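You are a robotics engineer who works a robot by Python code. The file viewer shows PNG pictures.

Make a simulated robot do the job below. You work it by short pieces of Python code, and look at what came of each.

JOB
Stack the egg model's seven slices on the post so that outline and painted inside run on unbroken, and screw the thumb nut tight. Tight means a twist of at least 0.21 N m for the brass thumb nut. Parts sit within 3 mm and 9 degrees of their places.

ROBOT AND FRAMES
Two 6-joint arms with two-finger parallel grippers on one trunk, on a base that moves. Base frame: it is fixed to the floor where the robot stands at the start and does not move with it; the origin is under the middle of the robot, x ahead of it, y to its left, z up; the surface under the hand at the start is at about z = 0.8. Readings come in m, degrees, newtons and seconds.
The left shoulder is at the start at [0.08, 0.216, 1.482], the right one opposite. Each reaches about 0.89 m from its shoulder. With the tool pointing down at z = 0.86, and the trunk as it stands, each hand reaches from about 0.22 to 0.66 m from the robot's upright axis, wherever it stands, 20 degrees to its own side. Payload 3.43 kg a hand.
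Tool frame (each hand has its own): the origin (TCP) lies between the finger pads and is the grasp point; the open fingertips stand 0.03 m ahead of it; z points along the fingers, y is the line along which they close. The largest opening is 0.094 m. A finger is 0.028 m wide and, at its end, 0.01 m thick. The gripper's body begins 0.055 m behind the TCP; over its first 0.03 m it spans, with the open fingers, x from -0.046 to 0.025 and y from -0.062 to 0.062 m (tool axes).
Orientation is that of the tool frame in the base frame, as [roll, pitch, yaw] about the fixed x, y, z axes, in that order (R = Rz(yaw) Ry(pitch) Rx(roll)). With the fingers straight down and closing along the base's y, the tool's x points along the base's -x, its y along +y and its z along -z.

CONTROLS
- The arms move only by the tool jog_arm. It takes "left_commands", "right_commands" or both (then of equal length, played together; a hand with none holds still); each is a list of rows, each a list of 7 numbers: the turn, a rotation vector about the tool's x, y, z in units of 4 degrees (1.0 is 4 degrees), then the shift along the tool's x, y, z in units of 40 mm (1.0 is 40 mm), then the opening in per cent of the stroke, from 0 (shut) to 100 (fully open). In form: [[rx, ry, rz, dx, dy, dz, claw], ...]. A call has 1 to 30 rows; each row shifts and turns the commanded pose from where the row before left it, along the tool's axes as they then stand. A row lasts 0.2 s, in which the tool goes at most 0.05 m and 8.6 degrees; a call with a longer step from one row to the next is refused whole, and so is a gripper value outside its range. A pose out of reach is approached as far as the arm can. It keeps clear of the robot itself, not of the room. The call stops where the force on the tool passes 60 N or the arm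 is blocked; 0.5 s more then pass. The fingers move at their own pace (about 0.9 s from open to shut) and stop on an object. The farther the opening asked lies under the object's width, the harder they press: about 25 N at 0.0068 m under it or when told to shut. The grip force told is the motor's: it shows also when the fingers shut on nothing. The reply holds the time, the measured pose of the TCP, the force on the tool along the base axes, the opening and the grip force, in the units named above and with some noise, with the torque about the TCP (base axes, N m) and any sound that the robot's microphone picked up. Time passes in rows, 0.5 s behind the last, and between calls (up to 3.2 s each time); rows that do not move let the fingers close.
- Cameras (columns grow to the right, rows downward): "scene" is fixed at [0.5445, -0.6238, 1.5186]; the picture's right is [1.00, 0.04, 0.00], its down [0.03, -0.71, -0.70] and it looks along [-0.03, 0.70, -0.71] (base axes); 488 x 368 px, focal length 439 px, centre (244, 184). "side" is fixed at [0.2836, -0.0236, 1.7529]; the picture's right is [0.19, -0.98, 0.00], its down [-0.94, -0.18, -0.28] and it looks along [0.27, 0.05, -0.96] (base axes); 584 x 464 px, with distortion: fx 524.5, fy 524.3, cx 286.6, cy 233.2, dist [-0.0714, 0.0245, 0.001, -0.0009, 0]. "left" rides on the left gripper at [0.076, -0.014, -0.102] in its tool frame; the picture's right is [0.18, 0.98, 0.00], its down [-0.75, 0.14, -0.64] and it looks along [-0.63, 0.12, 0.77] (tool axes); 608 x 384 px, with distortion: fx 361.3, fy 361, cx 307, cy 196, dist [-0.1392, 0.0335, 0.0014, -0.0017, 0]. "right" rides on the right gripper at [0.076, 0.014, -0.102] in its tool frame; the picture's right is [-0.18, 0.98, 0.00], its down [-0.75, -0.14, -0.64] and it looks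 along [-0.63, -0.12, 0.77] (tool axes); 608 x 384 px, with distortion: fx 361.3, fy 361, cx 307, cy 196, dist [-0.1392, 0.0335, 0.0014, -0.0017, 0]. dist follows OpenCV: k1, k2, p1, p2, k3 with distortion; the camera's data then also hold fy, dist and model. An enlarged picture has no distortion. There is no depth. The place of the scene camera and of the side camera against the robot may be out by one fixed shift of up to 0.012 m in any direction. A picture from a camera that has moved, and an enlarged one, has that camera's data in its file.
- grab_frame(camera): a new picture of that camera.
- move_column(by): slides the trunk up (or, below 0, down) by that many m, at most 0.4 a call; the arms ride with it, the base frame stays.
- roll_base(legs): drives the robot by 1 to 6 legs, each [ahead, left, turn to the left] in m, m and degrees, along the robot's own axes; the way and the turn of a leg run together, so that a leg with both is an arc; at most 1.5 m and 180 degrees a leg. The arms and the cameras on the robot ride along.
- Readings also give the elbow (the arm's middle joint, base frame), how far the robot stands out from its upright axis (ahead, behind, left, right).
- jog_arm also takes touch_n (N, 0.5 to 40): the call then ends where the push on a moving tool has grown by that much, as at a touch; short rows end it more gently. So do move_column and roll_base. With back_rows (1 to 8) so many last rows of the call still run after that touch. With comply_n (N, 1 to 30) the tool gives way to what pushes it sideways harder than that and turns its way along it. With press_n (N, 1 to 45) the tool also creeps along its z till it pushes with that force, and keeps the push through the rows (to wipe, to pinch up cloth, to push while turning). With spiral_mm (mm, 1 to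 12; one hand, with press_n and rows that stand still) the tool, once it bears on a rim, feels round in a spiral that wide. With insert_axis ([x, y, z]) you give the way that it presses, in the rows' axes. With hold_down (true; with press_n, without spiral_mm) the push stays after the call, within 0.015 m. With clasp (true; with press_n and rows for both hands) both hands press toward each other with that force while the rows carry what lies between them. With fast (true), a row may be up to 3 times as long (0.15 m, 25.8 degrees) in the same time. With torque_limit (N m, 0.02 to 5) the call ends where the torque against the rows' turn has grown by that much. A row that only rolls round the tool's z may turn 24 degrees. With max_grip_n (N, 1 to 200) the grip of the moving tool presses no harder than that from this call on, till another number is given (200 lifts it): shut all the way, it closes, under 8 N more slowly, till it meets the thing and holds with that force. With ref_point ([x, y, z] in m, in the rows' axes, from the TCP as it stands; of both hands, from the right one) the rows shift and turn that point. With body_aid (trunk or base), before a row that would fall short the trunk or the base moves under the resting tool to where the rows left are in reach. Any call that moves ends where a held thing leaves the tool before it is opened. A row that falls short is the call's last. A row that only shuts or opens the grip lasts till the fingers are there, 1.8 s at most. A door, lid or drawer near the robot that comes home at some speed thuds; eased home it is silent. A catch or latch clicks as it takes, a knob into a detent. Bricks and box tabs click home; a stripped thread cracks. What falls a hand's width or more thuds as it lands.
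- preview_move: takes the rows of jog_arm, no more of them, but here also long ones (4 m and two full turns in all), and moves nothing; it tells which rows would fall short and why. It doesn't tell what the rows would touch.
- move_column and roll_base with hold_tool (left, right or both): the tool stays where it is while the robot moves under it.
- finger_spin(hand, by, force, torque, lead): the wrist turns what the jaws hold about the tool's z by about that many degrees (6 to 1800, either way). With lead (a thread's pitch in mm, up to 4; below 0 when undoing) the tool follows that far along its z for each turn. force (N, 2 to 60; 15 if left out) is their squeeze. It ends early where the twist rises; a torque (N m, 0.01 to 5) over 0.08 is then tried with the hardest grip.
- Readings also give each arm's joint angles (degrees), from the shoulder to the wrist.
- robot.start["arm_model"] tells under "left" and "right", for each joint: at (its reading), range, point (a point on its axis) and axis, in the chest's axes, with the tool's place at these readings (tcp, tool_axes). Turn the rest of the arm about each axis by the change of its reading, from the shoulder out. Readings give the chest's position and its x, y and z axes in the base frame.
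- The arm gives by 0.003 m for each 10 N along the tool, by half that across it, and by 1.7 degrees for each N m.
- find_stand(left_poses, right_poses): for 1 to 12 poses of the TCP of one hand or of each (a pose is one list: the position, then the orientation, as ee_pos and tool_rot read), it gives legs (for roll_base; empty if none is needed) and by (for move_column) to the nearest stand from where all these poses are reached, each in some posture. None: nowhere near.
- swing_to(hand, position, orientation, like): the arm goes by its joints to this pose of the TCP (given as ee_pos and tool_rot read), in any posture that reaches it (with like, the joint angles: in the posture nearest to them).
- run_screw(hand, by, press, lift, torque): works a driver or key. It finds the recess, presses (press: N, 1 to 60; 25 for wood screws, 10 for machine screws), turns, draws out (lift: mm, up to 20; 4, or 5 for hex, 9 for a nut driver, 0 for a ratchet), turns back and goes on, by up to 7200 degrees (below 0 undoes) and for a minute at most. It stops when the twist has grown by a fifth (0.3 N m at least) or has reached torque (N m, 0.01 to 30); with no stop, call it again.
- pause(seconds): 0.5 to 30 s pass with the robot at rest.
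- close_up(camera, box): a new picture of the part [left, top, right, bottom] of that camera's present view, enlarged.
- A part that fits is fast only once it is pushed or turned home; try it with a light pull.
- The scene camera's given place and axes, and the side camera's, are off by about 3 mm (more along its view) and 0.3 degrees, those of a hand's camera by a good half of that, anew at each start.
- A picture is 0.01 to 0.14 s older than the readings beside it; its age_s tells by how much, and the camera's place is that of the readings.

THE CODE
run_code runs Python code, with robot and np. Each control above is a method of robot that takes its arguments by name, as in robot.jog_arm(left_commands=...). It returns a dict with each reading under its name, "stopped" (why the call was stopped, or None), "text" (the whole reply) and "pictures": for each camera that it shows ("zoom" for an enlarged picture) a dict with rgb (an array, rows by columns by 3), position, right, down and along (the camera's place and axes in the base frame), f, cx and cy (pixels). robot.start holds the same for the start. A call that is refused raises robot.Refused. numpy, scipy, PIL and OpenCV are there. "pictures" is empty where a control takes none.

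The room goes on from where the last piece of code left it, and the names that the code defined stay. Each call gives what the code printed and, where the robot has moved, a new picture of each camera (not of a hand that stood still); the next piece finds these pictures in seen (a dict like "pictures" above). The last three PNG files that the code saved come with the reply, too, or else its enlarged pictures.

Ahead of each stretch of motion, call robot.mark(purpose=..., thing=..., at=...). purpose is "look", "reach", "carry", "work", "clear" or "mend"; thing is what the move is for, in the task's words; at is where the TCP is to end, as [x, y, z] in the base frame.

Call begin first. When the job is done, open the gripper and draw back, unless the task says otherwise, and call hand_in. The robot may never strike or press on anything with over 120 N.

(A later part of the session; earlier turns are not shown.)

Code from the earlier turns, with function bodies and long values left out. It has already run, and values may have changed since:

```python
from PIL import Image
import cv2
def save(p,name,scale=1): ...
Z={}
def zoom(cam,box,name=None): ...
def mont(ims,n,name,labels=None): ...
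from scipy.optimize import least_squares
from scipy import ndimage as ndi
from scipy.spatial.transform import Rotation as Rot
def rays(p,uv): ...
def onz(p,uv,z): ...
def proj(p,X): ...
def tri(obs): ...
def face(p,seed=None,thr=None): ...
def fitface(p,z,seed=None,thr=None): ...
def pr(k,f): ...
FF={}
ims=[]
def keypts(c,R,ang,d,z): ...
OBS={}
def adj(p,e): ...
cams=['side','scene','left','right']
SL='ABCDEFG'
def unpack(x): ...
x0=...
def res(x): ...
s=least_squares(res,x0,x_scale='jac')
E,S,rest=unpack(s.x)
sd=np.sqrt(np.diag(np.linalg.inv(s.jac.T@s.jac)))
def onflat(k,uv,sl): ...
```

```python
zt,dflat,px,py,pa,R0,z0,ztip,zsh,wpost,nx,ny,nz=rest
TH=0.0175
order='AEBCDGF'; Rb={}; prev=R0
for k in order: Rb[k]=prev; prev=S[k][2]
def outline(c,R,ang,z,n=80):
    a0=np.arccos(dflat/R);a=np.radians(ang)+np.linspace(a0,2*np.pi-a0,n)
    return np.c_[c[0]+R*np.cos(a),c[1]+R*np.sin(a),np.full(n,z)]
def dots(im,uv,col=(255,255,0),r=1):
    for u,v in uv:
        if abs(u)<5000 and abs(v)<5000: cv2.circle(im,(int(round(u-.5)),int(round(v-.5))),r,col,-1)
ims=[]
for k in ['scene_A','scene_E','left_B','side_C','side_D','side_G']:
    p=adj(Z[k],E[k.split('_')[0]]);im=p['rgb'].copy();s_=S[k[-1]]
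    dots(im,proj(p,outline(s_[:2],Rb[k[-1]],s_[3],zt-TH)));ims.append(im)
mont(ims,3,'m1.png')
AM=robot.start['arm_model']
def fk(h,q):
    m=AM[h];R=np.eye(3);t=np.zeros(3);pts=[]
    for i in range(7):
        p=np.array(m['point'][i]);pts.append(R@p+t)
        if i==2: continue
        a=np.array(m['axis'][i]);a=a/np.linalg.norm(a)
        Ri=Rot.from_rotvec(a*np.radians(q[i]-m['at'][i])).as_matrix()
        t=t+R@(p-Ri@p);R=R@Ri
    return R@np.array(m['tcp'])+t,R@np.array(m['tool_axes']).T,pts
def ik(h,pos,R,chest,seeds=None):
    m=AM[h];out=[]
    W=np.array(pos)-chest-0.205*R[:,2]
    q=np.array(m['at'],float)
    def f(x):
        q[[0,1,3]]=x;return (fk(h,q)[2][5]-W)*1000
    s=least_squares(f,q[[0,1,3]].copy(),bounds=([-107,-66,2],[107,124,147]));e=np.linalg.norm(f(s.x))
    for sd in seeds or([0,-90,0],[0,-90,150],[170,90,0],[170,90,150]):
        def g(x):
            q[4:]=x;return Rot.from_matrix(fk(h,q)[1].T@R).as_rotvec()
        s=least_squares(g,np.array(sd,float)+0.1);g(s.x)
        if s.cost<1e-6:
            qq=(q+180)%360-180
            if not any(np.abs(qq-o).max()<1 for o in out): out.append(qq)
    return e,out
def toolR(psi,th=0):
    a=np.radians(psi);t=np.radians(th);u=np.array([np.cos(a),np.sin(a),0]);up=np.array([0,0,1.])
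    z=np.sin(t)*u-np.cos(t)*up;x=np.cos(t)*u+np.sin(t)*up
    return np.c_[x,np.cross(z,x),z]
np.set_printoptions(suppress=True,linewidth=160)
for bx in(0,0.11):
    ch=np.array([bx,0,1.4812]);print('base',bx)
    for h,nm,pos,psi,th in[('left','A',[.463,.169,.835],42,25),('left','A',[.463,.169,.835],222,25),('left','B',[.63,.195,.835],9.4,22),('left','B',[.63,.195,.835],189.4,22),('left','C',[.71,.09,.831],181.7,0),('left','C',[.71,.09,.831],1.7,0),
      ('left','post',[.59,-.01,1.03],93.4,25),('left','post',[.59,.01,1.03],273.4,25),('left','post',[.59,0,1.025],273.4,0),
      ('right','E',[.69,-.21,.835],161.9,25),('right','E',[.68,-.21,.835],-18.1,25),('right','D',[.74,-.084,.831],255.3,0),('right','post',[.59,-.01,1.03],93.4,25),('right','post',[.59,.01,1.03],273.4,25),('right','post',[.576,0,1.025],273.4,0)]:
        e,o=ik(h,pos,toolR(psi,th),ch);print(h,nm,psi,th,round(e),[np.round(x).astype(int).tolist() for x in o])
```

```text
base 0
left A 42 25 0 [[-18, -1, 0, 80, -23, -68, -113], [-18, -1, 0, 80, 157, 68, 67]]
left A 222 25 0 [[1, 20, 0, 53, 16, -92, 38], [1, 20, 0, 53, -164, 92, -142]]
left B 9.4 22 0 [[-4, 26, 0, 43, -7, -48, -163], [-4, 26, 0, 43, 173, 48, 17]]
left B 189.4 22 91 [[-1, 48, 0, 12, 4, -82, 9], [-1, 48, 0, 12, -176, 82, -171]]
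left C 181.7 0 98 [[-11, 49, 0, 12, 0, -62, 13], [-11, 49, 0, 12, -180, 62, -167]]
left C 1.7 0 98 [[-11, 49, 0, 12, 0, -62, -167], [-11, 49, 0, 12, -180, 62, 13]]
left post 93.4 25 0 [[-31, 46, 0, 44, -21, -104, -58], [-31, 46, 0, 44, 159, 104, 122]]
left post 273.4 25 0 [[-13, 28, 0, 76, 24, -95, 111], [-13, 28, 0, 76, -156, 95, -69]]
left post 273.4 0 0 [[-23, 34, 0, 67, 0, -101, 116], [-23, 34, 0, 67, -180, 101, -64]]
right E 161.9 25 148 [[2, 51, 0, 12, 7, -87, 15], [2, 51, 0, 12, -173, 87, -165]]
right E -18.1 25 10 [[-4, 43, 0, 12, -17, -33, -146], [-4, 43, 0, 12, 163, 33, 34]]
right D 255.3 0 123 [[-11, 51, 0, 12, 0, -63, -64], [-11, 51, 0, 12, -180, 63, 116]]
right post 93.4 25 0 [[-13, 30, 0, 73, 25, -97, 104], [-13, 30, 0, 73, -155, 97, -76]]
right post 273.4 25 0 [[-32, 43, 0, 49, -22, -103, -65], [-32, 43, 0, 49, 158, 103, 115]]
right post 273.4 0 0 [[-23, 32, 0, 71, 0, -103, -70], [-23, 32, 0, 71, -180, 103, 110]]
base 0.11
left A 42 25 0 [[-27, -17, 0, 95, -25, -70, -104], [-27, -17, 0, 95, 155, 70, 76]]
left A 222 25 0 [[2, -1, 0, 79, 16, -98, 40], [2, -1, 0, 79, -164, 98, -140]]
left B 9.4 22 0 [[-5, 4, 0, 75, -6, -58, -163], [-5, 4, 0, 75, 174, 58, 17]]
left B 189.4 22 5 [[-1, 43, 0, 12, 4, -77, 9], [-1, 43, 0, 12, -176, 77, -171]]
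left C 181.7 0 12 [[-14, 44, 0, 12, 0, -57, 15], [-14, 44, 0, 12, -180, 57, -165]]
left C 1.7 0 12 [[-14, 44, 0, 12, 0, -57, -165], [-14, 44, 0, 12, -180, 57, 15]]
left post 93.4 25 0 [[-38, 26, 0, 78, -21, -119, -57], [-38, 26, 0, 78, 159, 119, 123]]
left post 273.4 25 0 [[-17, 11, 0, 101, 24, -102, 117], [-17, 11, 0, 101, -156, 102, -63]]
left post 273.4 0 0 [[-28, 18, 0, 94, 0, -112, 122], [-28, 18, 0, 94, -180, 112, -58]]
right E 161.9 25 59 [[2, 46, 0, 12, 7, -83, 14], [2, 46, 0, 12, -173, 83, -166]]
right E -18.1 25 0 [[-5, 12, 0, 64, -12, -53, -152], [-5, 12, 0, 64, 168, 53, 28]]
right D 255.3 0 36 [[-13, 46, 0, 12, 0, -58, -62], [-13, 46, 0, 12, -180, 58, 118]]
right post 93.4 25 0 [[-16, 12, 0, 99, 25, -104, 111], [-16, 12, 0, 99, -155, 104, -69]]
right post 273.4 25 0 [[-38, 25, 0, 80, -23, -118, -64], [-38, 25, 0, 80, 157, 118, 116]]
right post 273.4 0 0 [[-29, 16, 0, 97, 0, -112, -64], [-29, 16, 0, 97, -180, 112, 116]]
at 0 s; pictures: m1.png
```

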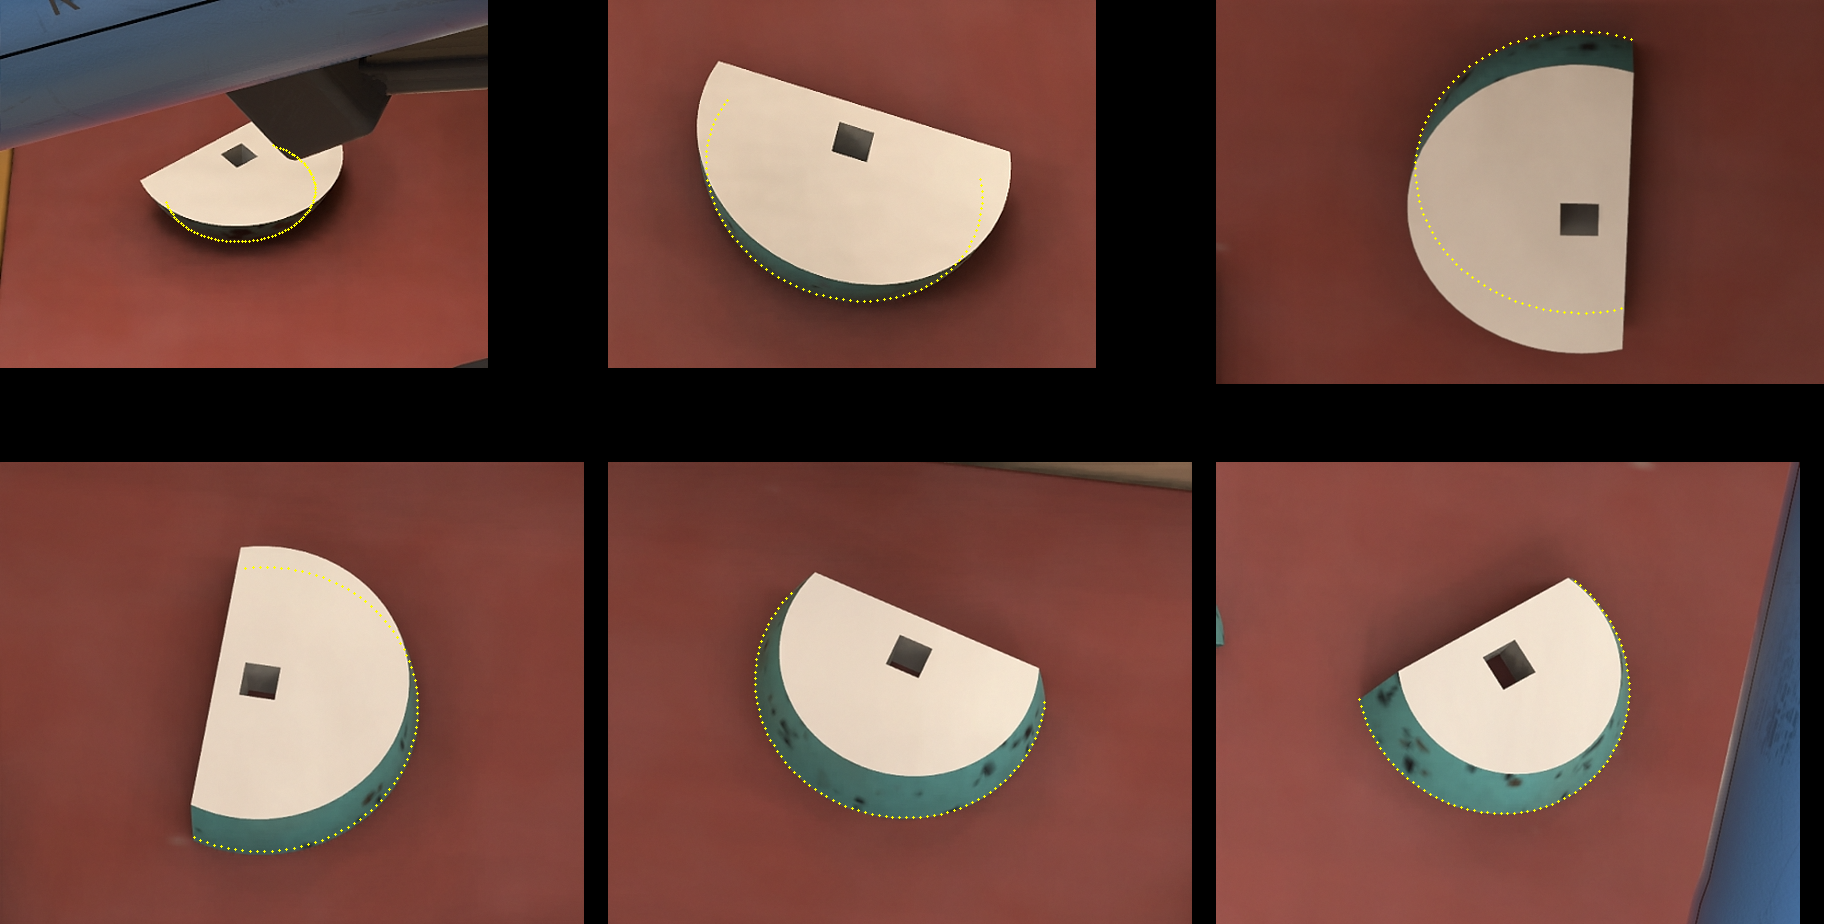

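```python
def eul(R): return Rot.from_matrix(R).as_euler('xyz',degrees=True).tolist()
def pose(pos,psi,th): return [*map(float,pos),*eul(toolR(psi,th))]
L=[pose([.463,.169,.835],222,25),pose([.63,.195,.835],189.4,22),pose([.71,.09,.831],181.7,0),pose([.59,.01,1.03],273.4,25),pose([.59,0,1.025],273.4,0)]
Rr=[pose([.68,-.21,.835],-18.1,25),pose([.74,-.084,.831],255.3,0),pose([.59,-.01,1.03],93.4,25),pose([.576,0,1.025],273.4,0),pose([.458,-.13,.831],180,0)]
print(robot.find_stand(left_poses=L,right_poses=Rr))
print(robot.find_stand(left_poses=L))
ps=robot.start['pictures']['side'];pc=robot.start['pictures']['scene']
print('table edge',onz(ps,[[140,313],[435,350],[166,100],[440,131]],0.8))
print('foot',onz(ps,[[403,415],[388,412],[415,420],[407,352]],0.02))
print('button',tri([(ps,[210,451]),(pc,[112,279])]))
print('base front',onz(ps,[[250,393],[320,405],[200,396],[368,445],[160,440]],0.25))
zoom('side',[120,280,460,464],'floor1');zoom('scene',[0,190,236,368],'floor2')
```

```text
{'stopped': None, 'text': 'legs: None\nby: None', 'legs': None, 'by': None, 'pictures': {}}
{'stopped': None, 'text': 'legs: None\nby: None', 'legs': None, 'by': None, 'pictures': {}}
table edge [[ 0.3528233   0.26188147  0.8       ]
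 [ 0.38938007 -0.27408409  0.8       ]
 [ 0.78505836  0.32661764  0.8       ]
 [ 0.82294801 -0.23494377  0.8       ]]
foot [[ 0.25601247 -0.40390489  0.02      ]
 [ 0.25635027 -0.35570475  0.02      ]
 [ 0.24790849 -0.44353289  0.02      ]
 [ 0.45271792 -0.38952761  0.02      ]]
button (array([0.07889337, 0.14233619, 0.2870037 ]), [0.004940421425828747, 0.004940421425828775])
base front [[ 0.23814802  0.07017046  0.25      ]
 [ 0.24356421 -0.12492952  0.25      ]
 [ 0.20344725  0.20379994  0.25      ]
 [ 0.16514025 -0.27096041  0.25      ]
 [ 0.06951573  0.28398536  0.25      ]]
at 0 s; pictures: scene, side, floor1.png, floor2.png
```

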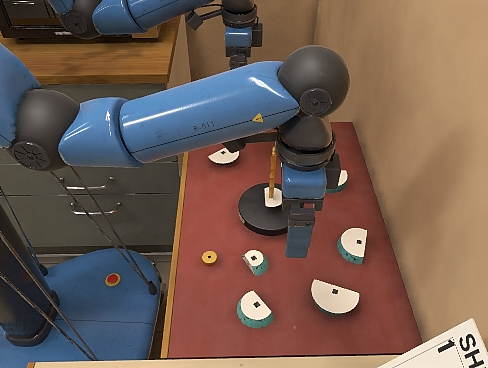

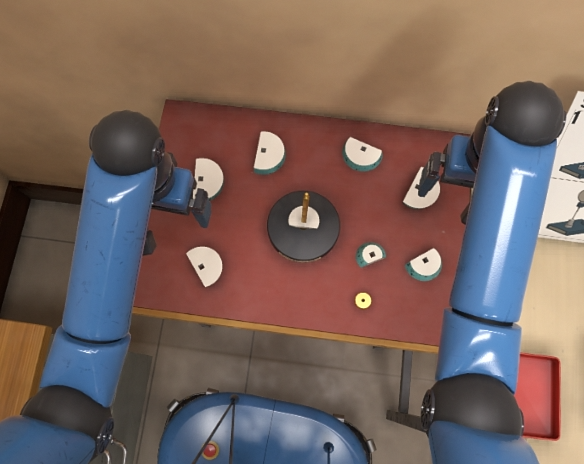

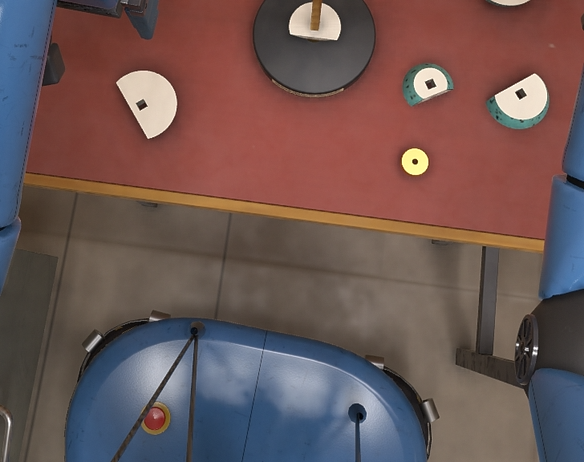

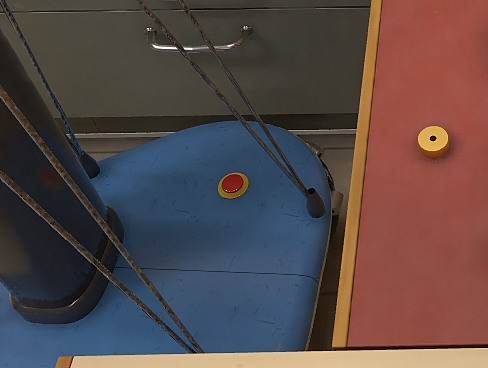

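```python
for p in L: print('L',np.round(p,2),robot.find_stand(left_poses=[p])['text'].replace('\n',' '))
for p in Rr: print('R',np.round(p,2),robot.find_stand(right_poses=[p])['text'].replace('\n',' '))
CMD={h:[np.array(robot.start[h+'_ee_pos']),Rot.from_euler('xyz',robot.start[h+'_tool_rot'],degrees=True).as_matrix(),100.] for h in('left','right')}
def torows(h,poses):
    p,R,_=CMD[h];rows=[]
    for q,Q,g in poses:
        rows.append([*(np.degrees(Rot.from_matrix(R.T@Q).as_rotvec())/4).tolist(),*(R.T@(np.array(q)-p)/0.04).tolist(),float(g)]);p,R=np.array(q),Q
    return rows
def prev(h,poses): print(robot.preview_move(**{h+'_commands':torows(h,poses)})['text'])
prev('left',[([.463,.169,.9],toolR(222,25),100),([.463,.169,.835],toolR(222,25),100),([.463,.169,1.03],toolR(222,25),100),([.59,.01,1.03],toolR(273.4,25),100),([.59,.01,.88],toolR(273.4,25),100)])
prev('left',[([.463,.169,.9],toolR(42,25),100),([.463,.169,.835],toolR(42,25),100),([.463,.169,1.03],toolR(42,25),100),([.59,-.01,1.03],toolR(93.4,25),100),([.59,-.01,.88],toolR(93.4,25),100)])
prev('right',[([.68,-.21,.95],toolR(280,15),100),([.68,-.21,.9],toolR(342,25),100),([.68,-.21,.835],toolR(342,25),100)])
prev('right',[([.68,-.12,.95],toolR(255,0),100),([.74,-.084,.831],toolR(255,0),100)])
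```

```text
L [   0.46    0.17    0.84 -180.    -25.   -138.  ] legs: [[0.075, 0.0, 0.0]] by: -0.1
L [   0.63    0.2     0.84 -180.    -22.   -170.6 ] legs: [[0.15, 0.0, 0.0]] by: -0.1
L [   0.71    0.09    0.83 -180.      0.   -178.3 ] legs: [[0.15, 0.0, 0.0]] by: -0.2
L [  0.59   0.01   1.03 180.   -25.   -86.6 ] legs: [] by: -0.1
L [  0.59   0.     1.02 180.     0.   -86.6 ] legs: [[0.075, 0.0, 0.0]] by: 0.0
R [  0.68  -0.21   0.84 180.   -25.   -18.1 ] legs: [] by: -0.3
R [   0.74   -0.08    0.83 -180.      0.   -104.7 ] legs: [[0.15, 0.0, 0.0], [0.0, 0.0, 15.0]] by: -0.2
R [  0.59  -0.01   1.03 180.   -25.    93.4 ] legs: [[0.075, 0.0, 0.0]] by: 0.0
R [  0.58   0.     1.02 180.     0.   -86.6 ] legs: [[0.075, 0.0, 0.0]] by: 0.0
R [  0.46  -0.13   0.83 180.     0.   180.  ] legs: [] by: -0.1
left hand would fall short: row 3, 4 (row 3: joint 5 at its end (1 is at the shoulder); short by 0.074 m and 0.0 degrees; another posture of the arm reaches the last pose; with body_aid the robot looks for a place from which the rows are in reach)
left hand would fall short: row 5 (row 5: the arm is stretched; short by 0.089 m and 0.0 degrees; the last pose is in reach with the trunk moved by -0.1 m; with body_aid the robot looks for a place from which the rows are in reach)
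right hand would fall short: row 3 (row 3: the arm is stretched; short by 0.014 m and 0.0 degrees; the last pose is in reach with the trunk moved by -0.1 m; with body_aid the robot looks for a place from which the rows are in reach)
right hand would fall short: row 1, 2 (row 1: the arm is stretched; short by 0.006 m and 2.0 degrees; the last pose is in reach with the trunk moved by -0.35 m; with body_aid the robot looks for a place from which the rows are in reach)
at 0 s; pictures: scene, side
```

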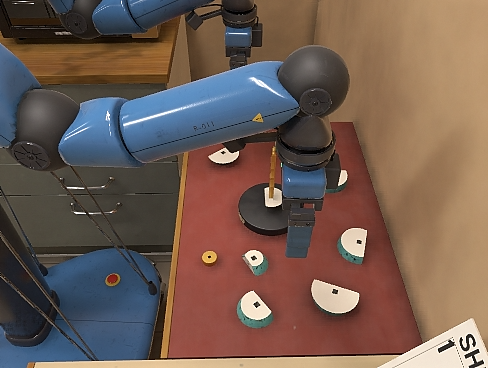

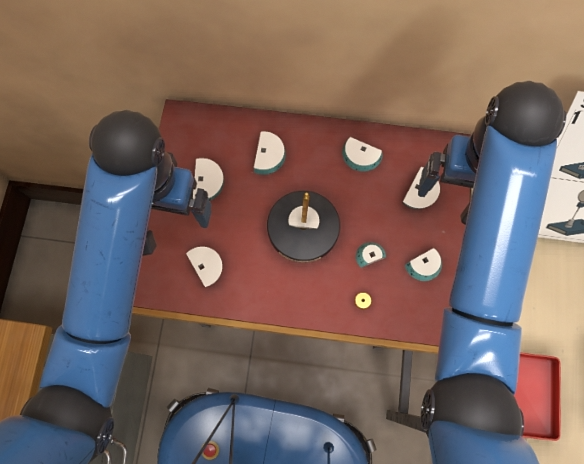

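```python
L1=np.hypot(0.11725,0.3449);L2=np.hypot(0.3049,0.0962)
def aik(h,pos,R,chest):
    sg=1 if h=='left' else -1
    W=np.array(pos)-0.205*R[:,2]-(np.array(chest)+[0.0796,sg*0.2156,0.0002])
    az=np.arctan2(W[1],W[0]);r=np.hypot(W[0],W[1]);D=np.linalg.norm(W);marg=L1+L2-D;D=min(D,L1+L2-1e-9)
    b=np.arctan2(r,-W[2]);a1=b-np.arccos((L1*L1+D*D-L2*L2)/(2*L1*D));a2=b+np.arccos((L2*L2+D*D-L1*L1)/(2*L2*D))
    j2=np.degrees(a1)-5.85;j24=np.degrees(a2)+6.63
    Rf=Rot.from_euler('ZY',[az,-np.radians(j24)]).as_matrix()
    M=Rf.T@R@np.diag([-1,1,-1])
    a,bb,c=Rot.from_matrix(M).as_euler('ZYZ',degrees=True)
    return np.array([sg*np.degrees(az),j2,0,j24-j2,sg*a,-bb,sg*c]),marg
print(aik('left',[.59,.01,1.03],toolR(273.4,25),[0,0,1.4812]),aik('right',[.59,-.01,1.03],toolR(93.4,25),[0,0,1.4812]))
Rmax={k:max(S[k][2],Rb[k]) for k in order};Rmax['B']=0.043
def grasp(k,side,th,c,ang,zb,tip=0.0015,uc=None):
    # side=+1: flat on tool +y
    R=toolR(ang+90*side,th);t=np.radians(th)
    n=np.array([np.cos(np.radians(ang)),np.sin(np.radians(ang)),0]);u=np.cross([0,0,1],n)*side
    hz=tip+0.03*np.cos(t)+0.014*abs(np.sin(t))
    if uc is None: uc=0.024*np.sin(t)/np.cos(t)
    return np.r_[c[:2],zb+hz]-n*(Rmax[k]-dflat)/2-u*uc,R
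def three(k,side,th):
    i=order.index(k)
    return [grasp(k,side,th,S[k],S[k][3],zt-TH),grasp(k,side,th,[px,py],pa,ztip+0.006),grasp(k,side,th,[px,py],pa,z0+i*TH)]
def dzrange(h,P,bx,by=0):
    ok=[dz for dz in np.arange(-0.4,0.0271,0.005) if (lambda q,m:m>0.012 and q[5]>-113 and abs(q[6])<169)(*aik(h,*P,[bx,by,1.4812+dz]))]
    return (int(round(min(ok)*1000)),int(round(max(ok)*1000))) if ok else None
for bx in(0,0.05,0.1,0.15):
    print('bx',bx)
    for k,h,side,th in[('A','left',1,25),('A','left',-1,25),('E','right',1,22),('E','right',-1,22),('B','left',1,22),('B','left',-1,22),('C','left',1,0),('C','left',-1,0),('C','right',-1,15),('D','right',1,0),('D','right',-1,0),('G','right',1,0),('F','right',-1,0)]:
        print('  ',k,h,side,th,[dzrange(h,P,bx) for P in three(k,side,th)])
```

```text
(array([-13.2652954 ,  27.75847704,   0.        ,  75.65858775,  23.99183763, -95.30208405, 110.63347654]), np.float64(0.10088444898884985)) (array([-13.00996019,  29.53547197,   0.        ,  72.72812995,  24.82863458, -97.09798158, 103.85407481]), np.float64(0.09195803216222953))
bx 0
   A left 1 25 [(-115, 20), (-130, 25), (-270, 10)]
   A left -1 25 [(-260, 25), (-60, 20), (-200, -120)]
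   E right 1 22 [None, (-65, 25), (-190, -75)]
   E right -1 22 [(-400, -45), (-110, 25), (-235, 15)]
   B left 1 22 [(-250, -250), (-120, 25), (-230, 25)]
   B left -1 22 [(-325, 20), (-60, 25), (-170, -70)]
   C left 1 0 [(-400, -260), (-80, 25), (-165, 25)]
   C left -1 0 [(-400, -260), (-80, 25), (-165, 25)]
   C right -1 15 [(-400, -275), (-100, 25), (-185, 25)]
   D right 1 0 [None, (-75, 25), (-150, 25)]
   D right -1 0 [None, (-75, 25), (-150, 25)]
   G right 1 0 [(-205, 25), (-75, 25), (-130, 25)]
   F right -1 0 [(-210, 25), (-70, 25), (-110, 25)]
bx 0.05
   A left 1 25 [(-95, 25), (-100, 25), (-240, 25)]
   A left -1 25 [(-250, 25), (-10, 25), (-150, -45)]
   E right 1 22 [(-260, -260), (-20, 25), (-145, -5)]
   E right -1 22 [(-360, 15), (-80, 25), (-205, 25)]
   B left 1 22 [(-180, -135), (-90, 25), (-200, 25)]
   B left -1 22 [(-325, 25), (-10, 25), (-120, 0)]
   C left 1 0 [(-310, -140), (-40, 25), (-130, 25)]
   C left -1 0 [(-310, -140), (-40, 25), (-130, 25)]
   C right -1 15 [(-400, -160), (-65, 25), (-155, 25)]
   D right 1 0 [(-350, -195), (-40, 25), (-115, 25)]
   D right -1 0 [(-350, -195), (-40, 25), (-115, 25)]
   G right 1 0 [(-185, 25), (-40, 25), (-95, 25)]
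   F right -1 0 [(-190, 25), (-40, 25), (-75, 25)]
bx 0.1
   A left 1 25 [(-85, 25), (-80, 25), (-220, 25)]
   A left -1 25 [(-240, 25), None, (-115, 10)]
   E right 1 22 [(-185, -140), (15, 25), (-110, 25)]
   E right -1 22 [(-325, 25), (-60, 25), (-185, 25)]
   B left 1 22 [(-135, -60), (-70, 25), (-180, 25)]
   B left -1 22 [(-305, 25), (25, 25), (-85, 25)]
   C left 1 0 [(-260, -60), (-15, 25), (-105, 25)]
   C left -1 0 [(-260, -60), (-15, 25), (-105, 25)]
   C right -1 15 [(-375, -85), (-45, 25), (-135, 25)]
   D right 1 0 [(-285, -100), (-15, 25), (-90, 25)]
   D right -1 0 [(-285, -100), (-15, 25), (-90, 25)]
   G right 1 0 [(-175, 25), (-15, 25), (-70, 25)]
   F right -1 0 [(-175, 25), (-15, 25), (-50, 25)]
bx 0.15
   A left 1 25 [(-80, 25), (-70, 25), (-210, 25)]
   A left -1 25 [(-235, 25), None, (-85, 25)]
   E right 1 22 [(-140, -60), None, (-80, 25)]
   E right -1 22 [(-305, 25), (-50, 25), (-170, 25)]
   B left 1 22 [(-105, 0), (-60, 25), (-165, 25)]
   B left -1 22 [(-295, 25), None, (-55, 25)]
   C left 1 0 [(-225, 0), (0, 25), (-90, 25)]
   C left -1 0 [(-225, 0), (0, 25), (-90, 25)]
   C right -1 15 [(-330, -25), (-30, 25), (-120, 25)]
   D right 1 0 [(-240, -30), (0, 25), (-70, 25)]
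   D right -1 0 [(-240, -30), (0, 25), (-70, 25)]
   G right 1 0 [(-170, 25), (0, 25), (-50, 25)]
   F right -1 0 [(-170, 25), (5, 25), (-35, 25)]
at 0 s; pictures: none, as the robot has not moved
```

```python
for k in['left_B','left_foot','left_label','right_E']: print(k,Z[k]['position'],Z[k]['right'],Z[k]['along'])
p=zoom('scene',[190,100,400,260]);q=adj(p,E['scene']);im=cv2.resize(p['rgb'],None,fx=2,fy=2,interpolation=cv2.INTER_CUBIC)
T,R,_=CMD['right'];t=np.radians(25)
pts=np.array([[0.012*np.cos(t)+h*np.sin(t),0,0.012*np.sin(t)-h*np.cos(t)] for h in np.linspace(-0.035,0.101,30)])
dots(im,2*proj(q,T+pts@R.T),r=2)
dots(im,2*proj(q,T+np.array([[.076,.014,-.102],[.025,-.04,-.055],[-.025,-.04,-.055],[.014,-.057,.03],[-.014,-.057,.03]])@R.T),(255,0,0),3)
Image.fromarray(im).save('m1.png')
zoom('left',[90,70,280,190],'lf1');zoom('left',[360,110,550,230],'lf2')
r=robot.grab_frame(camera='left');print(r['text'])
```

```text
left_B [0.4265 0.1792 1.1293] [-0.1854  0.9827  0.0002] [ 0.6317  0.1193 -0.766 ]
left_foot [0.4265 0.1792 1.1293] [-0.1854  0.9827  0.0002] [ 0.6317  0.1193 -0.766 ]
left_label [0.4265 0.1792 1.1293] [-0.1854  0.9827  0.0002] [ 0.6317  0.1193 -0.766 ]
right_E [ 0.5249 -0.2053  1.1579] [ 0.1832  0.9831 -0.    ] [ 0.6303 -0.1175 -0.7674]
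taken
at 0 s; pictures: m1.png, lf1.png, lf2.png
```

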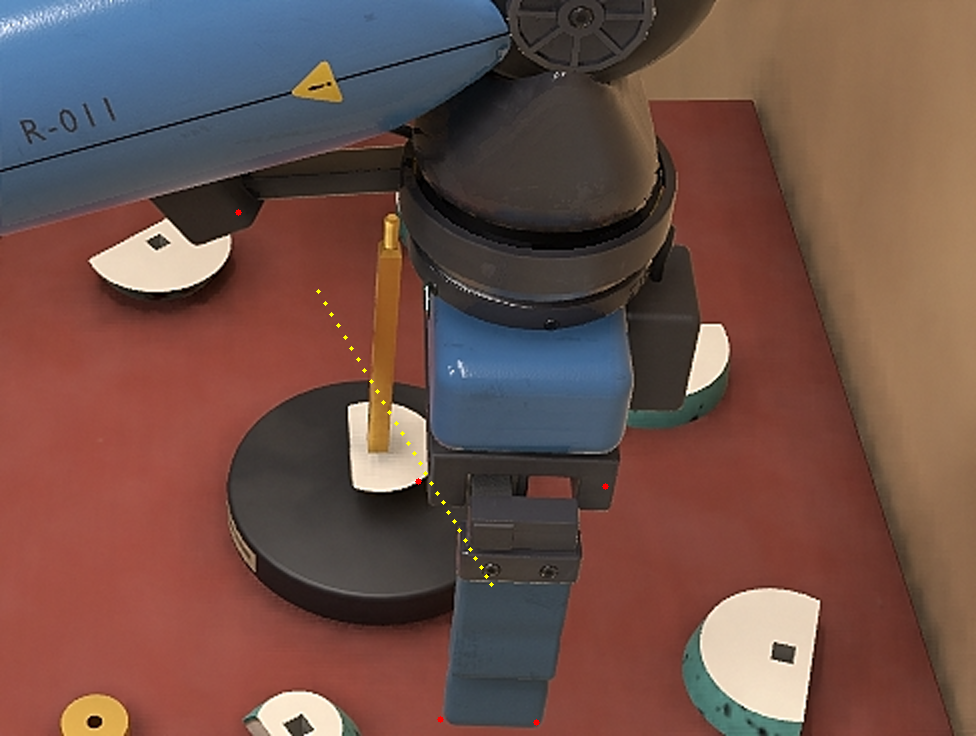

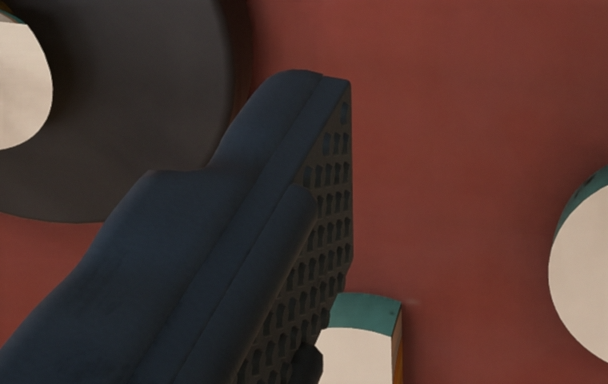

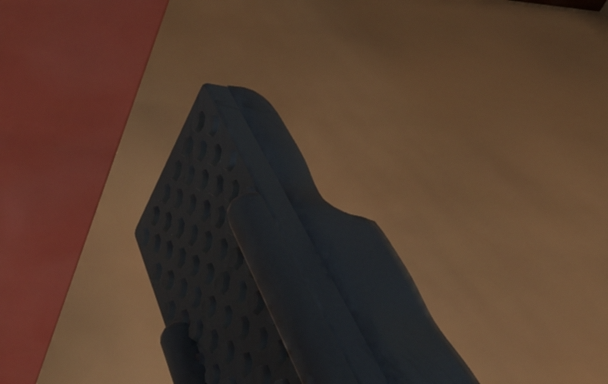

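```python
from scipy.interpolate import PchipInterpolator
LAST=robot.start
def meas(h,r=None):
    r=r or LAST
    return np.array(r[h+'_ee_pos']),Rot.from_euler('xyz',r[h+'_tool_rot'],degrees=True).as_matrix()
def psith(R,near=180):
    y=R[:,1];psi=np.degrees(np.arctan2(y[1],y[0]))+90
    psi=(psi-near+180)%360-180+near
    return psi,np.degrees(np.arcsin(R[2,0]))
PSI={'left':180.,'right':180.}
def path(h,wps,v=0.04,w=8.0,nmin=3):
    p,R,g=CMD[h];psi,th=psith(R,PSI[h])
    W=np.array([[*p,psi,th,g]]+[[*a[0],*a[1:]] for a in wps],float)
    d=np.diff(W,axis=0);seg=np.maximum(np.linalg.norm(d[:,:3],axis=1)/v,np.hypot(d[:,3],d[:,4])/w)+1e-6
    f=PchipInterpolator(np.r_[0,np.cumsum(seg)],W);F=f(np.linspace(0,seg.sum(),800));d=np.diff(F,axis=0)
    s=np.r_[0,np.cumsum(np.maximum(np.linalg.norm(d[:,:3],axis=1)/v,np.hypot(d[:,3],d[:,4])/w)+1e-12)]
    n=nmin
    while True:
        i=np.arange(n);prof=np.minimum(1,np.minimum(i+1,n-i)/2.5)
        if prof.sum()>=s[-1]: break
        n+=1
    ss=np.cumsum(prof)/prof.sum()*s[-1]
    G=np.array([np.interp(ss,s,F[:,j]) for j in range(6)]).T
    return [(x[:3],toolR(x[3],x[4]),float(np.clip(x[5],0,100))) for x in G]
def check(h,poses,chest=None):
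    ch=LAST['chest position'] if chest is None else chest
    Q=[aik(h,p,R,ch) for p,R,g in poses]
    print(h,'rows',len(poses),'min j6 %.1f'%min(q[0][5] for q in Q),'j7',round(min(q[0][6] for q in Q)),round(max(q[0][6] for q in Q)),'reach margin %.3f'%min(q[1] for q in Q))
    if chest is None and len(poses)<=30: prev(h,poses)
def show(r,hs=('left','right')):
    print('t',r['time_s'],'stopped:',r['stopped'],'chest',r['chest position'])
    for h in hs:
        p,R=meas(h,r);print(h,p,'psi/th',np.round(psith(R,PSI[h]),1),'err mm',np.round((p-CMD[h][0])*1000,1),'rot err',np.round(np.degrees(Rot.from_matrix(R@CMD[h][1].T).as_rotvec()),2),'F',r[h+'_contact_force'],'T',r[h+'_wrist_torque'],'gap',r[h+'_finger_gap'],'grip',r[h+'_grasp_force'],r[h+'_joint angles'])
    ex={k:v for k,v in r.items() if k not in robot.start}
    if ex: print(ex)
def run(P,**kw):
    global LAST
    n=max(len(v) for v in P.values())
    P={h:list(v)+[v[-1]]*(n-len(v)) for h,v in P.items()}
    r=robot.jog_arm(**{h+'_commands':torows(h,v) for h,v in P.items()},**kw)
    LAST=r
    for h,v in P.items():
        for _,R,_ in v: PSI[h]=psith(R,PSI[h])[0]
        CMD[h]=[np.array(v[-1][0]),v[-1][1],v[-1][2]]
    show(r,P.keys())
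    return r
def mark(pu,th,at): robot.mark(purpose=pu,thing=th,at=[round(float(a),4) for a in at])
gA,_=grasp('A',1,25,S['A'],S['A'][3],zt-TH,tip=0.003,uc=0.012)
P=path('left',[(gA+[0.004,0.003,0.08],218,22,80),(gA+[0,0,0.04],222,25,76)])
check('left',P)
mark('reach','egg slice 1 (lowest)',P[-1][0])
r=run({'left':P})
print(r['pictures'].keys())
```

```text
left rows 9 min j6 -116.7 j7 6 41 reach margin 0.057
left hand would fall short: row 2 (row 2: joint 5 at its end (1 is at the shoulder); short by 0.002 m and 3.0 degrees; another posture of the arm reaches the last pose; with body_aid the robot looks for a place from which the rows are in reach)
t 1.0 stopped: None chest [0.0003, 0.0001, 1.4812]
left [0.5007 0.1888 1.0162] psi/th [188.2   4.1] err mm [ 20.4  21.6 140.7] rot err [  8.82 -19.28 -33.37] F [0.1, 0.5, -0.8] T [-0.01, -0.02, -0.01] gap 0.0889 grip 0.2 [-3.3, 14.4, 0.0, 96.9, 1.0, -115.2, 12.0]
{'left hand out of reach, approached as far as the arm can': 'row 3 (row 3: joint 5 at its end (1 is at the shoulder); short by 0.004 m and 4.0 degrees)', "left joints allow a turn about the tool's z of": [180.0, -160.0]}
dict_keys([])
at 1 s; pictures: scene, left, side
```

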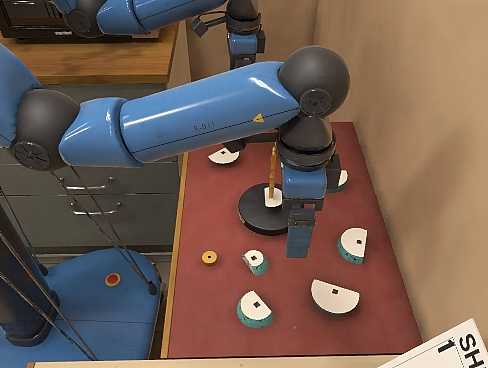

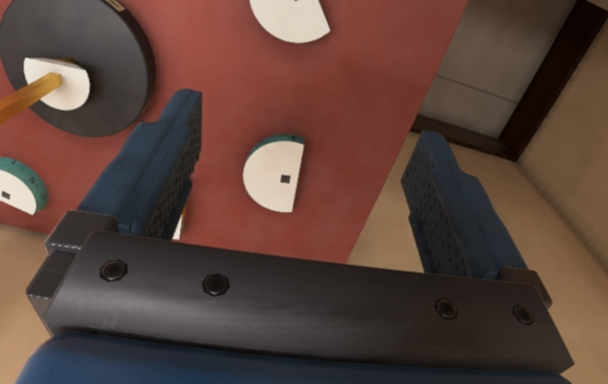

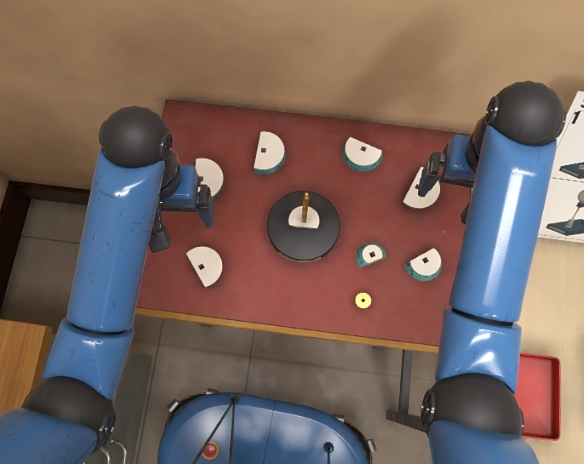

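```python
def sync(h,g=None):
    p,R=meas(h);CMD[h]=[p,R,CMD[h][2] if g is None else g];PSI[h]=psith(R,PSI[h])[0]
def check(h,poses,chest=None):
    ch=LAST['chest position'] if chest is None else chest
    Q=[aik(h,p,R,ch) for p,R,g in poses]
    j6=min(q[0][5] for q in Q);m=min(q[1] for q in Q);j7=max(abs(q[0][6]) for q in Q)
    print(h,'rows',len(poses),'min j6 %.1f'%j6,'j7',round(Q[0][0][6]),round(Q[-1][0][6]),'reach margin %.3f'%m)
    ok=j6>-115.3 and m>0.002 and j7<171
    if chest is None and len(poses)<=30:
        t=robot.preview_move(**{h+'_commands':torows(h,poses)})['text'];print(t);ok=ok and 'would fall short' not in t
    return ok
def go(P,mk=None,**kw):
    assert all([check(h,v) for h,v in P.items()]),'not run'
    if mk: mark(mk[0],mk[1],list(P.values())[0][-1][0])
    return run(P,**kw)
sync('left',94)
P=path('left',[([0.497,0.182,0.965],203,7,86),(gA+[0,0,0.04],222,25,76)])
r=go({'left':P},('reach','egg slice 1 (lowest)'))
```

```text
left rows 7 min j6 -113.7 j7 15 41 reach margin 0.057
every row is in reach
t 3.0 stopped: None chest [-0.0001, -0.0001, 1.4812]
left [0.4807 0.1684 0.8748] psi/th [222.1  24.8] err mm [ 0.4  1.2 -0.7] rot err [ 0.07 -0.21  0.14] F [0.0, -0.1, 1.2] T [-0.02, 0.03, -0.03] gap 0.0708 grip 0.1 [1.2, 19.9, 0.0, 59.9, 16.2, -98.6, 40.7]
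{"left joints allow a turn about the tool's z of": [210.0, -130.0]}
at 3 s; pictures: scene, left, side
```

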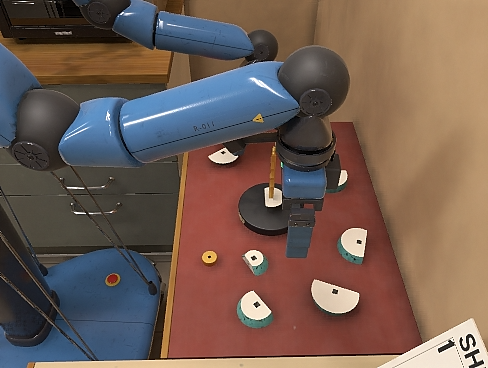

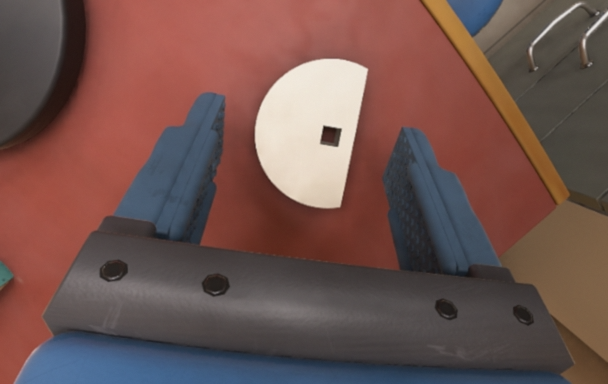

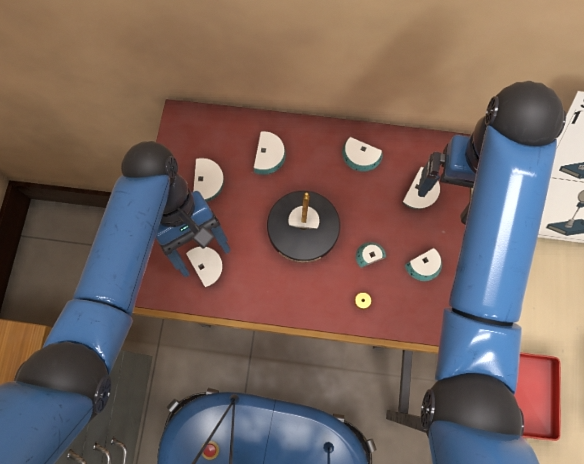

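```python
def boxat(cam,X,half):
    p=robot.grab_frame(camera=cam)['pictures'][cam];H,W=p['rgb'].shape[:2]
    q=adj(p,E[cam]) if cam in('side','scene') else p
    u,v=proj(q,X)[0];hp=half*p['f']/((np.array(X)-p['position'])@p['along']);wp=hp*W/H
    return [int(max(0,u-wp)),int(max(0,v-hp)),int(min(W,u+wp)),int(min(H,v+hp))]
def zat(cam,X,half,name=None): return zoom(cam,boxat(cam,X,half),name)
p=zat('left',[*S['A'][:2],zt],0.046,'L1_A')
T,R=meas('left');print(R.T@(p['position']-T),R.T@p['right'],R.T@p['down'],R.T@p['along'])
for z in(0.815,0.817,0.819): pr(z,fitface(p,z,thr=150))
print(S['A'])
im=p['rgb'].copy();g=LAST['left_finger_gap']/2
dots(im,proj(p,T+np.array([[a,b,0.03] for a in(-.014,.014) for b in(-g,g)])@R.T),(255,0,0),2)
Image.fromarray(im).resize((1216,768),Image.LANCZOS).save('L1_A.png')
tp,Rk,_=fk('left',LAST['left_joint angles']);print(tp+LAST['chest position'])
```

```text
[ 0.07573814 -0.01588259 -0.10113321] [0.1848647  0.9827281  0.00130525] [-0.7522804   0.14236135 -0.64318849] [-0.63243198  0.11801183  0.76564928]
0.815 hole [0.4637 0.1709] side 9.96 c-h [-0.05 -0.15] R 38.13 ang 131.8 d 12.12 rms 0.05 [10.2 10.1] 42.2
0.817 hole [0.4638 0.1706] side 9.85 c-h [-0.05 -0.15] R 37.72 ang 131.8 d 11.98 rms 0.04 [10.1 10. ] 42.2
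0.819 hole [0.4638 0.1702] side 9.74 c-h [-0.05 -0.15] R 37.30 ang 131.8 d 11.85 rms 0.04 [10.   9.9] 42.2
[  0.46273134   0.16883633   0.03798288 132.01387856]
[0.48030696 0.16733824 0.87454571]
at 3 s; pictures: L1_A.png
```

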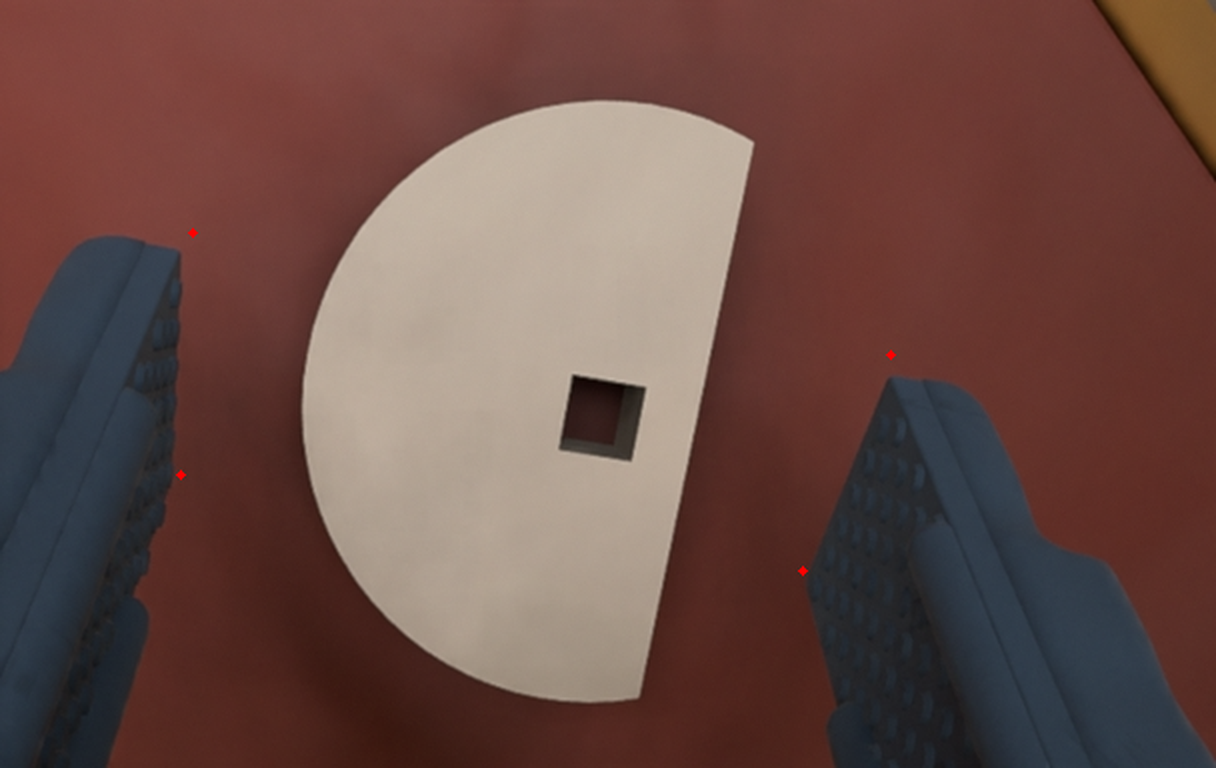

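```python
P=path('left',[(gA,222,25,70)],v=0.02)
r=go({'left':P},('reach','egg slice 1 (lowest)'))
assert r['stopped'] is None and abs(r['left_contact_force'][2])<4
def grip(h,g,**kw):
    p,R,_=CMD[h];return run({h:[(p,R,g)]},**kw)
r=grip('left',0,max_grip_n=25)
p=zat('left',[*S['A'][:2],zt],0.046,'L2_A')
T,R=meas('left');print(R.T@(p['position']-T),CMD['left'][1].T@(p['position']-CMD['left'][0]))
for z in(0.815,0.817): pr(z,fitface(p,z,thr=130))
```

```text
left rows 4 min j6 -97.5 j7 40 38 reach margin 0.030
every row is in reach
t 4.4 stopped: None chest [-0.0001, -0.0, 1.4812]
left [0.4797 0.1685 0.8331] psi/th [222.2  24.9] err mm [-0.6  1.3 -2.4] rot err [ 0.07 -0.07  0.2 ] F [0.1, -0.5, -0.5] T [0.01, -0.03, -0.02] gap 0.066 grip 0.1 [1.3, 23.6, 0.0, 46.2, 16.0, -89.2, 37.8]
{"left joints allow a turn about the tool's z of": [210.0, -130.0]}
t 5.9 stopped: None chest [-0.0, -0.0, 1.4812]
left [0.4796 0.1684 0.8335] psi/th [222.2  24.9] err mm [-0.7  1.2 -2. ] rot err [ 0.07 -0.07  0.2 ] F [0.8, -0.1, 1.0] T [0.0, -0.03, 0.03] gap 0.0486 grip 24.8 [1.3, 23.5, 0.0, 46.5, 16.0, -89.3, 37.9]
{'left_mean force': [-0.09, 0.05, 0.82], 'right_mean force': [-0.05, 0.05, -0.16], "left joints allow a turn about the tool's z of": [210.0, -130.0]}
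[ 0.07551821 -0.01483139 -0.10253541] [ 0.07456557 -0.01355709 -0.10066952]
0.815 hole [0.4631 0.172 ] side 10.02 c-h [-1.42 -3.03] R 35.33 ang 122.4 d 9.97 rms 0.64 [10.2 11. ] 42.1
0.817 hole [0.4632 0.1716] side 9.88 c-h [-1.4  -2.99] R 34.83 ang 122.4 d 9.83 rms 0.63 [10.  10.8] 42.1
at 6 s; pictures: scene, left, side, L2_A.png
```

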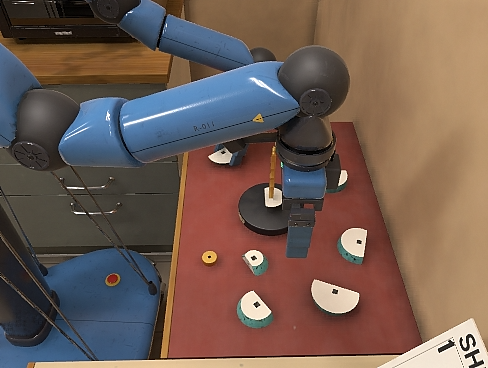

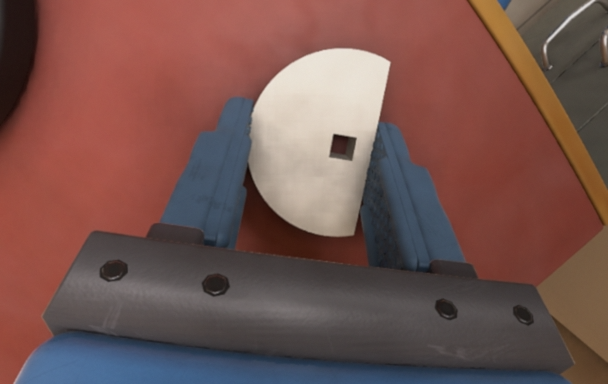

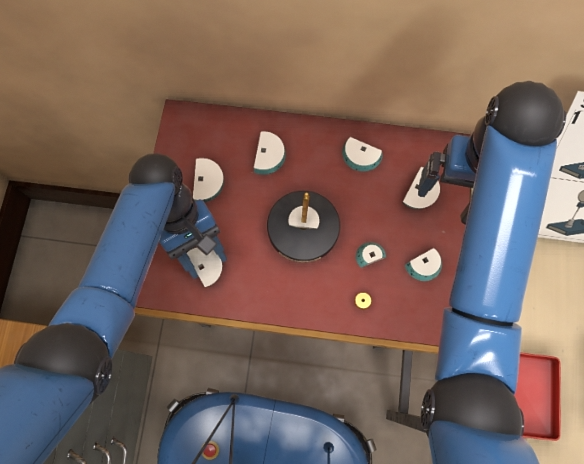

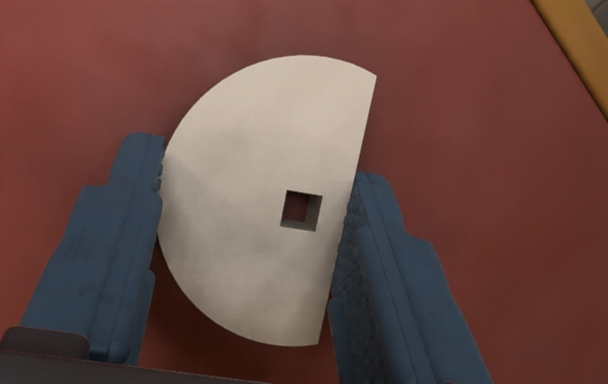

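```python
def whiteness(im):
    im=im.astype(float);R_,G_,B_=im[...,0],im[...,1],im[...,2]
    return cv2.GaussianBlur(np.minimum(np.minimum(R_*0.85,G_*0.92),B_),(0,0),0.8)
def facemodel(R,hole=True):
    a0=np.arccos(dflat/R);a=np.linspace(a0+.04,2*np.pi-a0-.04,70)
    Pn=[np.c_[R*np.cos(a),R*np.sin(a),np.cos(a),np.sin(a)]]
    h=np.sqrt(R*R-dflat**2);y=np.linspace(-h+.001,h-.001,36);Pn.append(np.c_[y*0+dflat,y,y*0+1,y*0])
    if hole:
        s=np.linspace(-.0038,.0038,6);o=np.ones(6);w=.005
        Pn+=[np.c_[o*w,s,-o,0*o],np.c_[-o*w,s,o,0*o],np.c_[s,o*w,0*o,-o],np.c_[s,-o*w,0*o,o]]
    Pn=np.vstack(Pn);z=np.zeros((len(Pn),1))
    return np.c_[Pn[:,:2],z],np.c_[Pn[:,2:],z]
def sR(x): return Rot.from_rotvec(np.radians([x[4],x[5],0])).as_matrix()@Rot.from_euler('z',x[3],degrees=True).as_matrix()
def efit(pics,R,x0,free=(0,1,2,3),hole=True,rng=(0.004,0.002,0.001,0.0006),name=None,minc=6):
    M,N=facemodel(R,hole);x=np.array(list(x0)+[0]*(6-len(x0)),float);free=list(free)
    Ws=[whiteness(p['rgb']) for p in pics]
    for rg in rng:
        data=[]
        for p,Wm in zip(pics,Ws):
            X=M@sR(x).T+x[:3];uv=proj(p,X);Tn=np.cross([0,0,1],N)@sR(x).T
            t=proj(p,X+Tn*1e-4)-uv;n=np.c_[t[:,1],-t[:,0]];n/=np.linalg.norm(n,axis=1,keepdims=True)
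            n*=np.sign(((proj(p,X+N@sR(x).T*1e-4)-uv)*n).sum(1))[:,None]
            sc=p['f']/((x[:3]-p['position'])@p['along']);s=np.arange(-max(rg*sc,2.5),max(rg*sc,2.5),0.25)
            Q=uv[:,None,:]+s[None,:,None]*n[:,None,:]-0.5
            V=ndi.map_coordinates(Wm,[Q[...,1],Q[...,0]],order=1,cval=np.nan)
            G=-np.gradient(ndi.gaussian_filter1d(V,2,axis=1),0.25,axis=1);bad=np.isnan(G).any(1);G[bad]=0
            j=G.argmax(1);ok=(G.max(1)>minc)&(j>0)&(j<len(s)-1)
            data.append((p,ok,uv+s[j][:,None]*n,n,sc))
        def rs(v):
            y=x.copy();y[free]=v;X=M@sR(y).T+y[:3]
            return np.concatenate([((proj(p,X)-e)*n).sum(1)[ok]/sc*1000 for p,ok,e,n,sc in data])
        so=least_squares(rs,x[free],loss='cauchy',f_scale=max(0.1,rg*150),x_scale=np.array([.001,.001,.001,1,1,1])[free]);x[free]=so.x
    if name:
        ims=[]
        for p in pics:
            im=p['rgb'].copy();dots(im,proj(p,M@sR(x).T+x[:3]),(0,255,0));ims.append(im)
        mont(ims,2 if len(ims)>1 else 1,name+'.png')
    print('  fit',np.round(x[:3],4),np.round(x[3:],2),'n',len(so.fun),'med %.3f'%np.median(np.abs(so.fun)))
    return x
CAMOFF={'left':np.array([0.0755,-0.0145,-0.1018]),'right':np.array([0.0755,0.0145,-0.1018])}
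def toolpose(h):
    p=robot.grab_frame(camera=h)['pictures'][h];T,R=meas(h)
    T2=p['position']-R@CAMOFF[h];T3=np.array(LAST['chest axes']).T@fk(h,LAST[h+'_joint angles'])[0]+LAST['chest position']
    print('  tcp',T,np.round(T2,4),np.round(T3,4));return (T+T2)/2,R
xa=efit([Z['L1_A']],S['A'][2],[.4638,.1708,.816,132])
xh=efit([Z['L2_A']],S['A'][2],[.4631,.172,.816,132],name='f1')
ps_=adj(zat('side',xh[:3],0.05),E['side']);pc_=adj(zat('scene',xh[:3],0.05),E['scene'])
xs=efit([ps_,pc_],S['A'][2],[.4625,.170,zt,132],name='f2')
T,R=toolpose('left');print(R.T@(xs[:3]-T),R.T@(xh[:3]-T))
```

```text
fit [0.4637 0.1706 0.8169] [131.92   0.     0.  ] n 130 med 0.010
  fit [0.4631 0.1716 0.8167] [131.84   0.     0.  ] n 125 med 0.012
  fit [0.4626 0.1689 0.8167] [131.63   0.     0.  ] n 174 med 0.059
  tcp [0.4796 0.1684 0.8335] [0.48   0.1684 0.8342] [0.48   0.1682 0.8344]
[0.00401821 0.01195526 0.02075001] [0.00204545 0.0136198  0.01982283]
at 6 s; pictures: f1.png, f2.png
```

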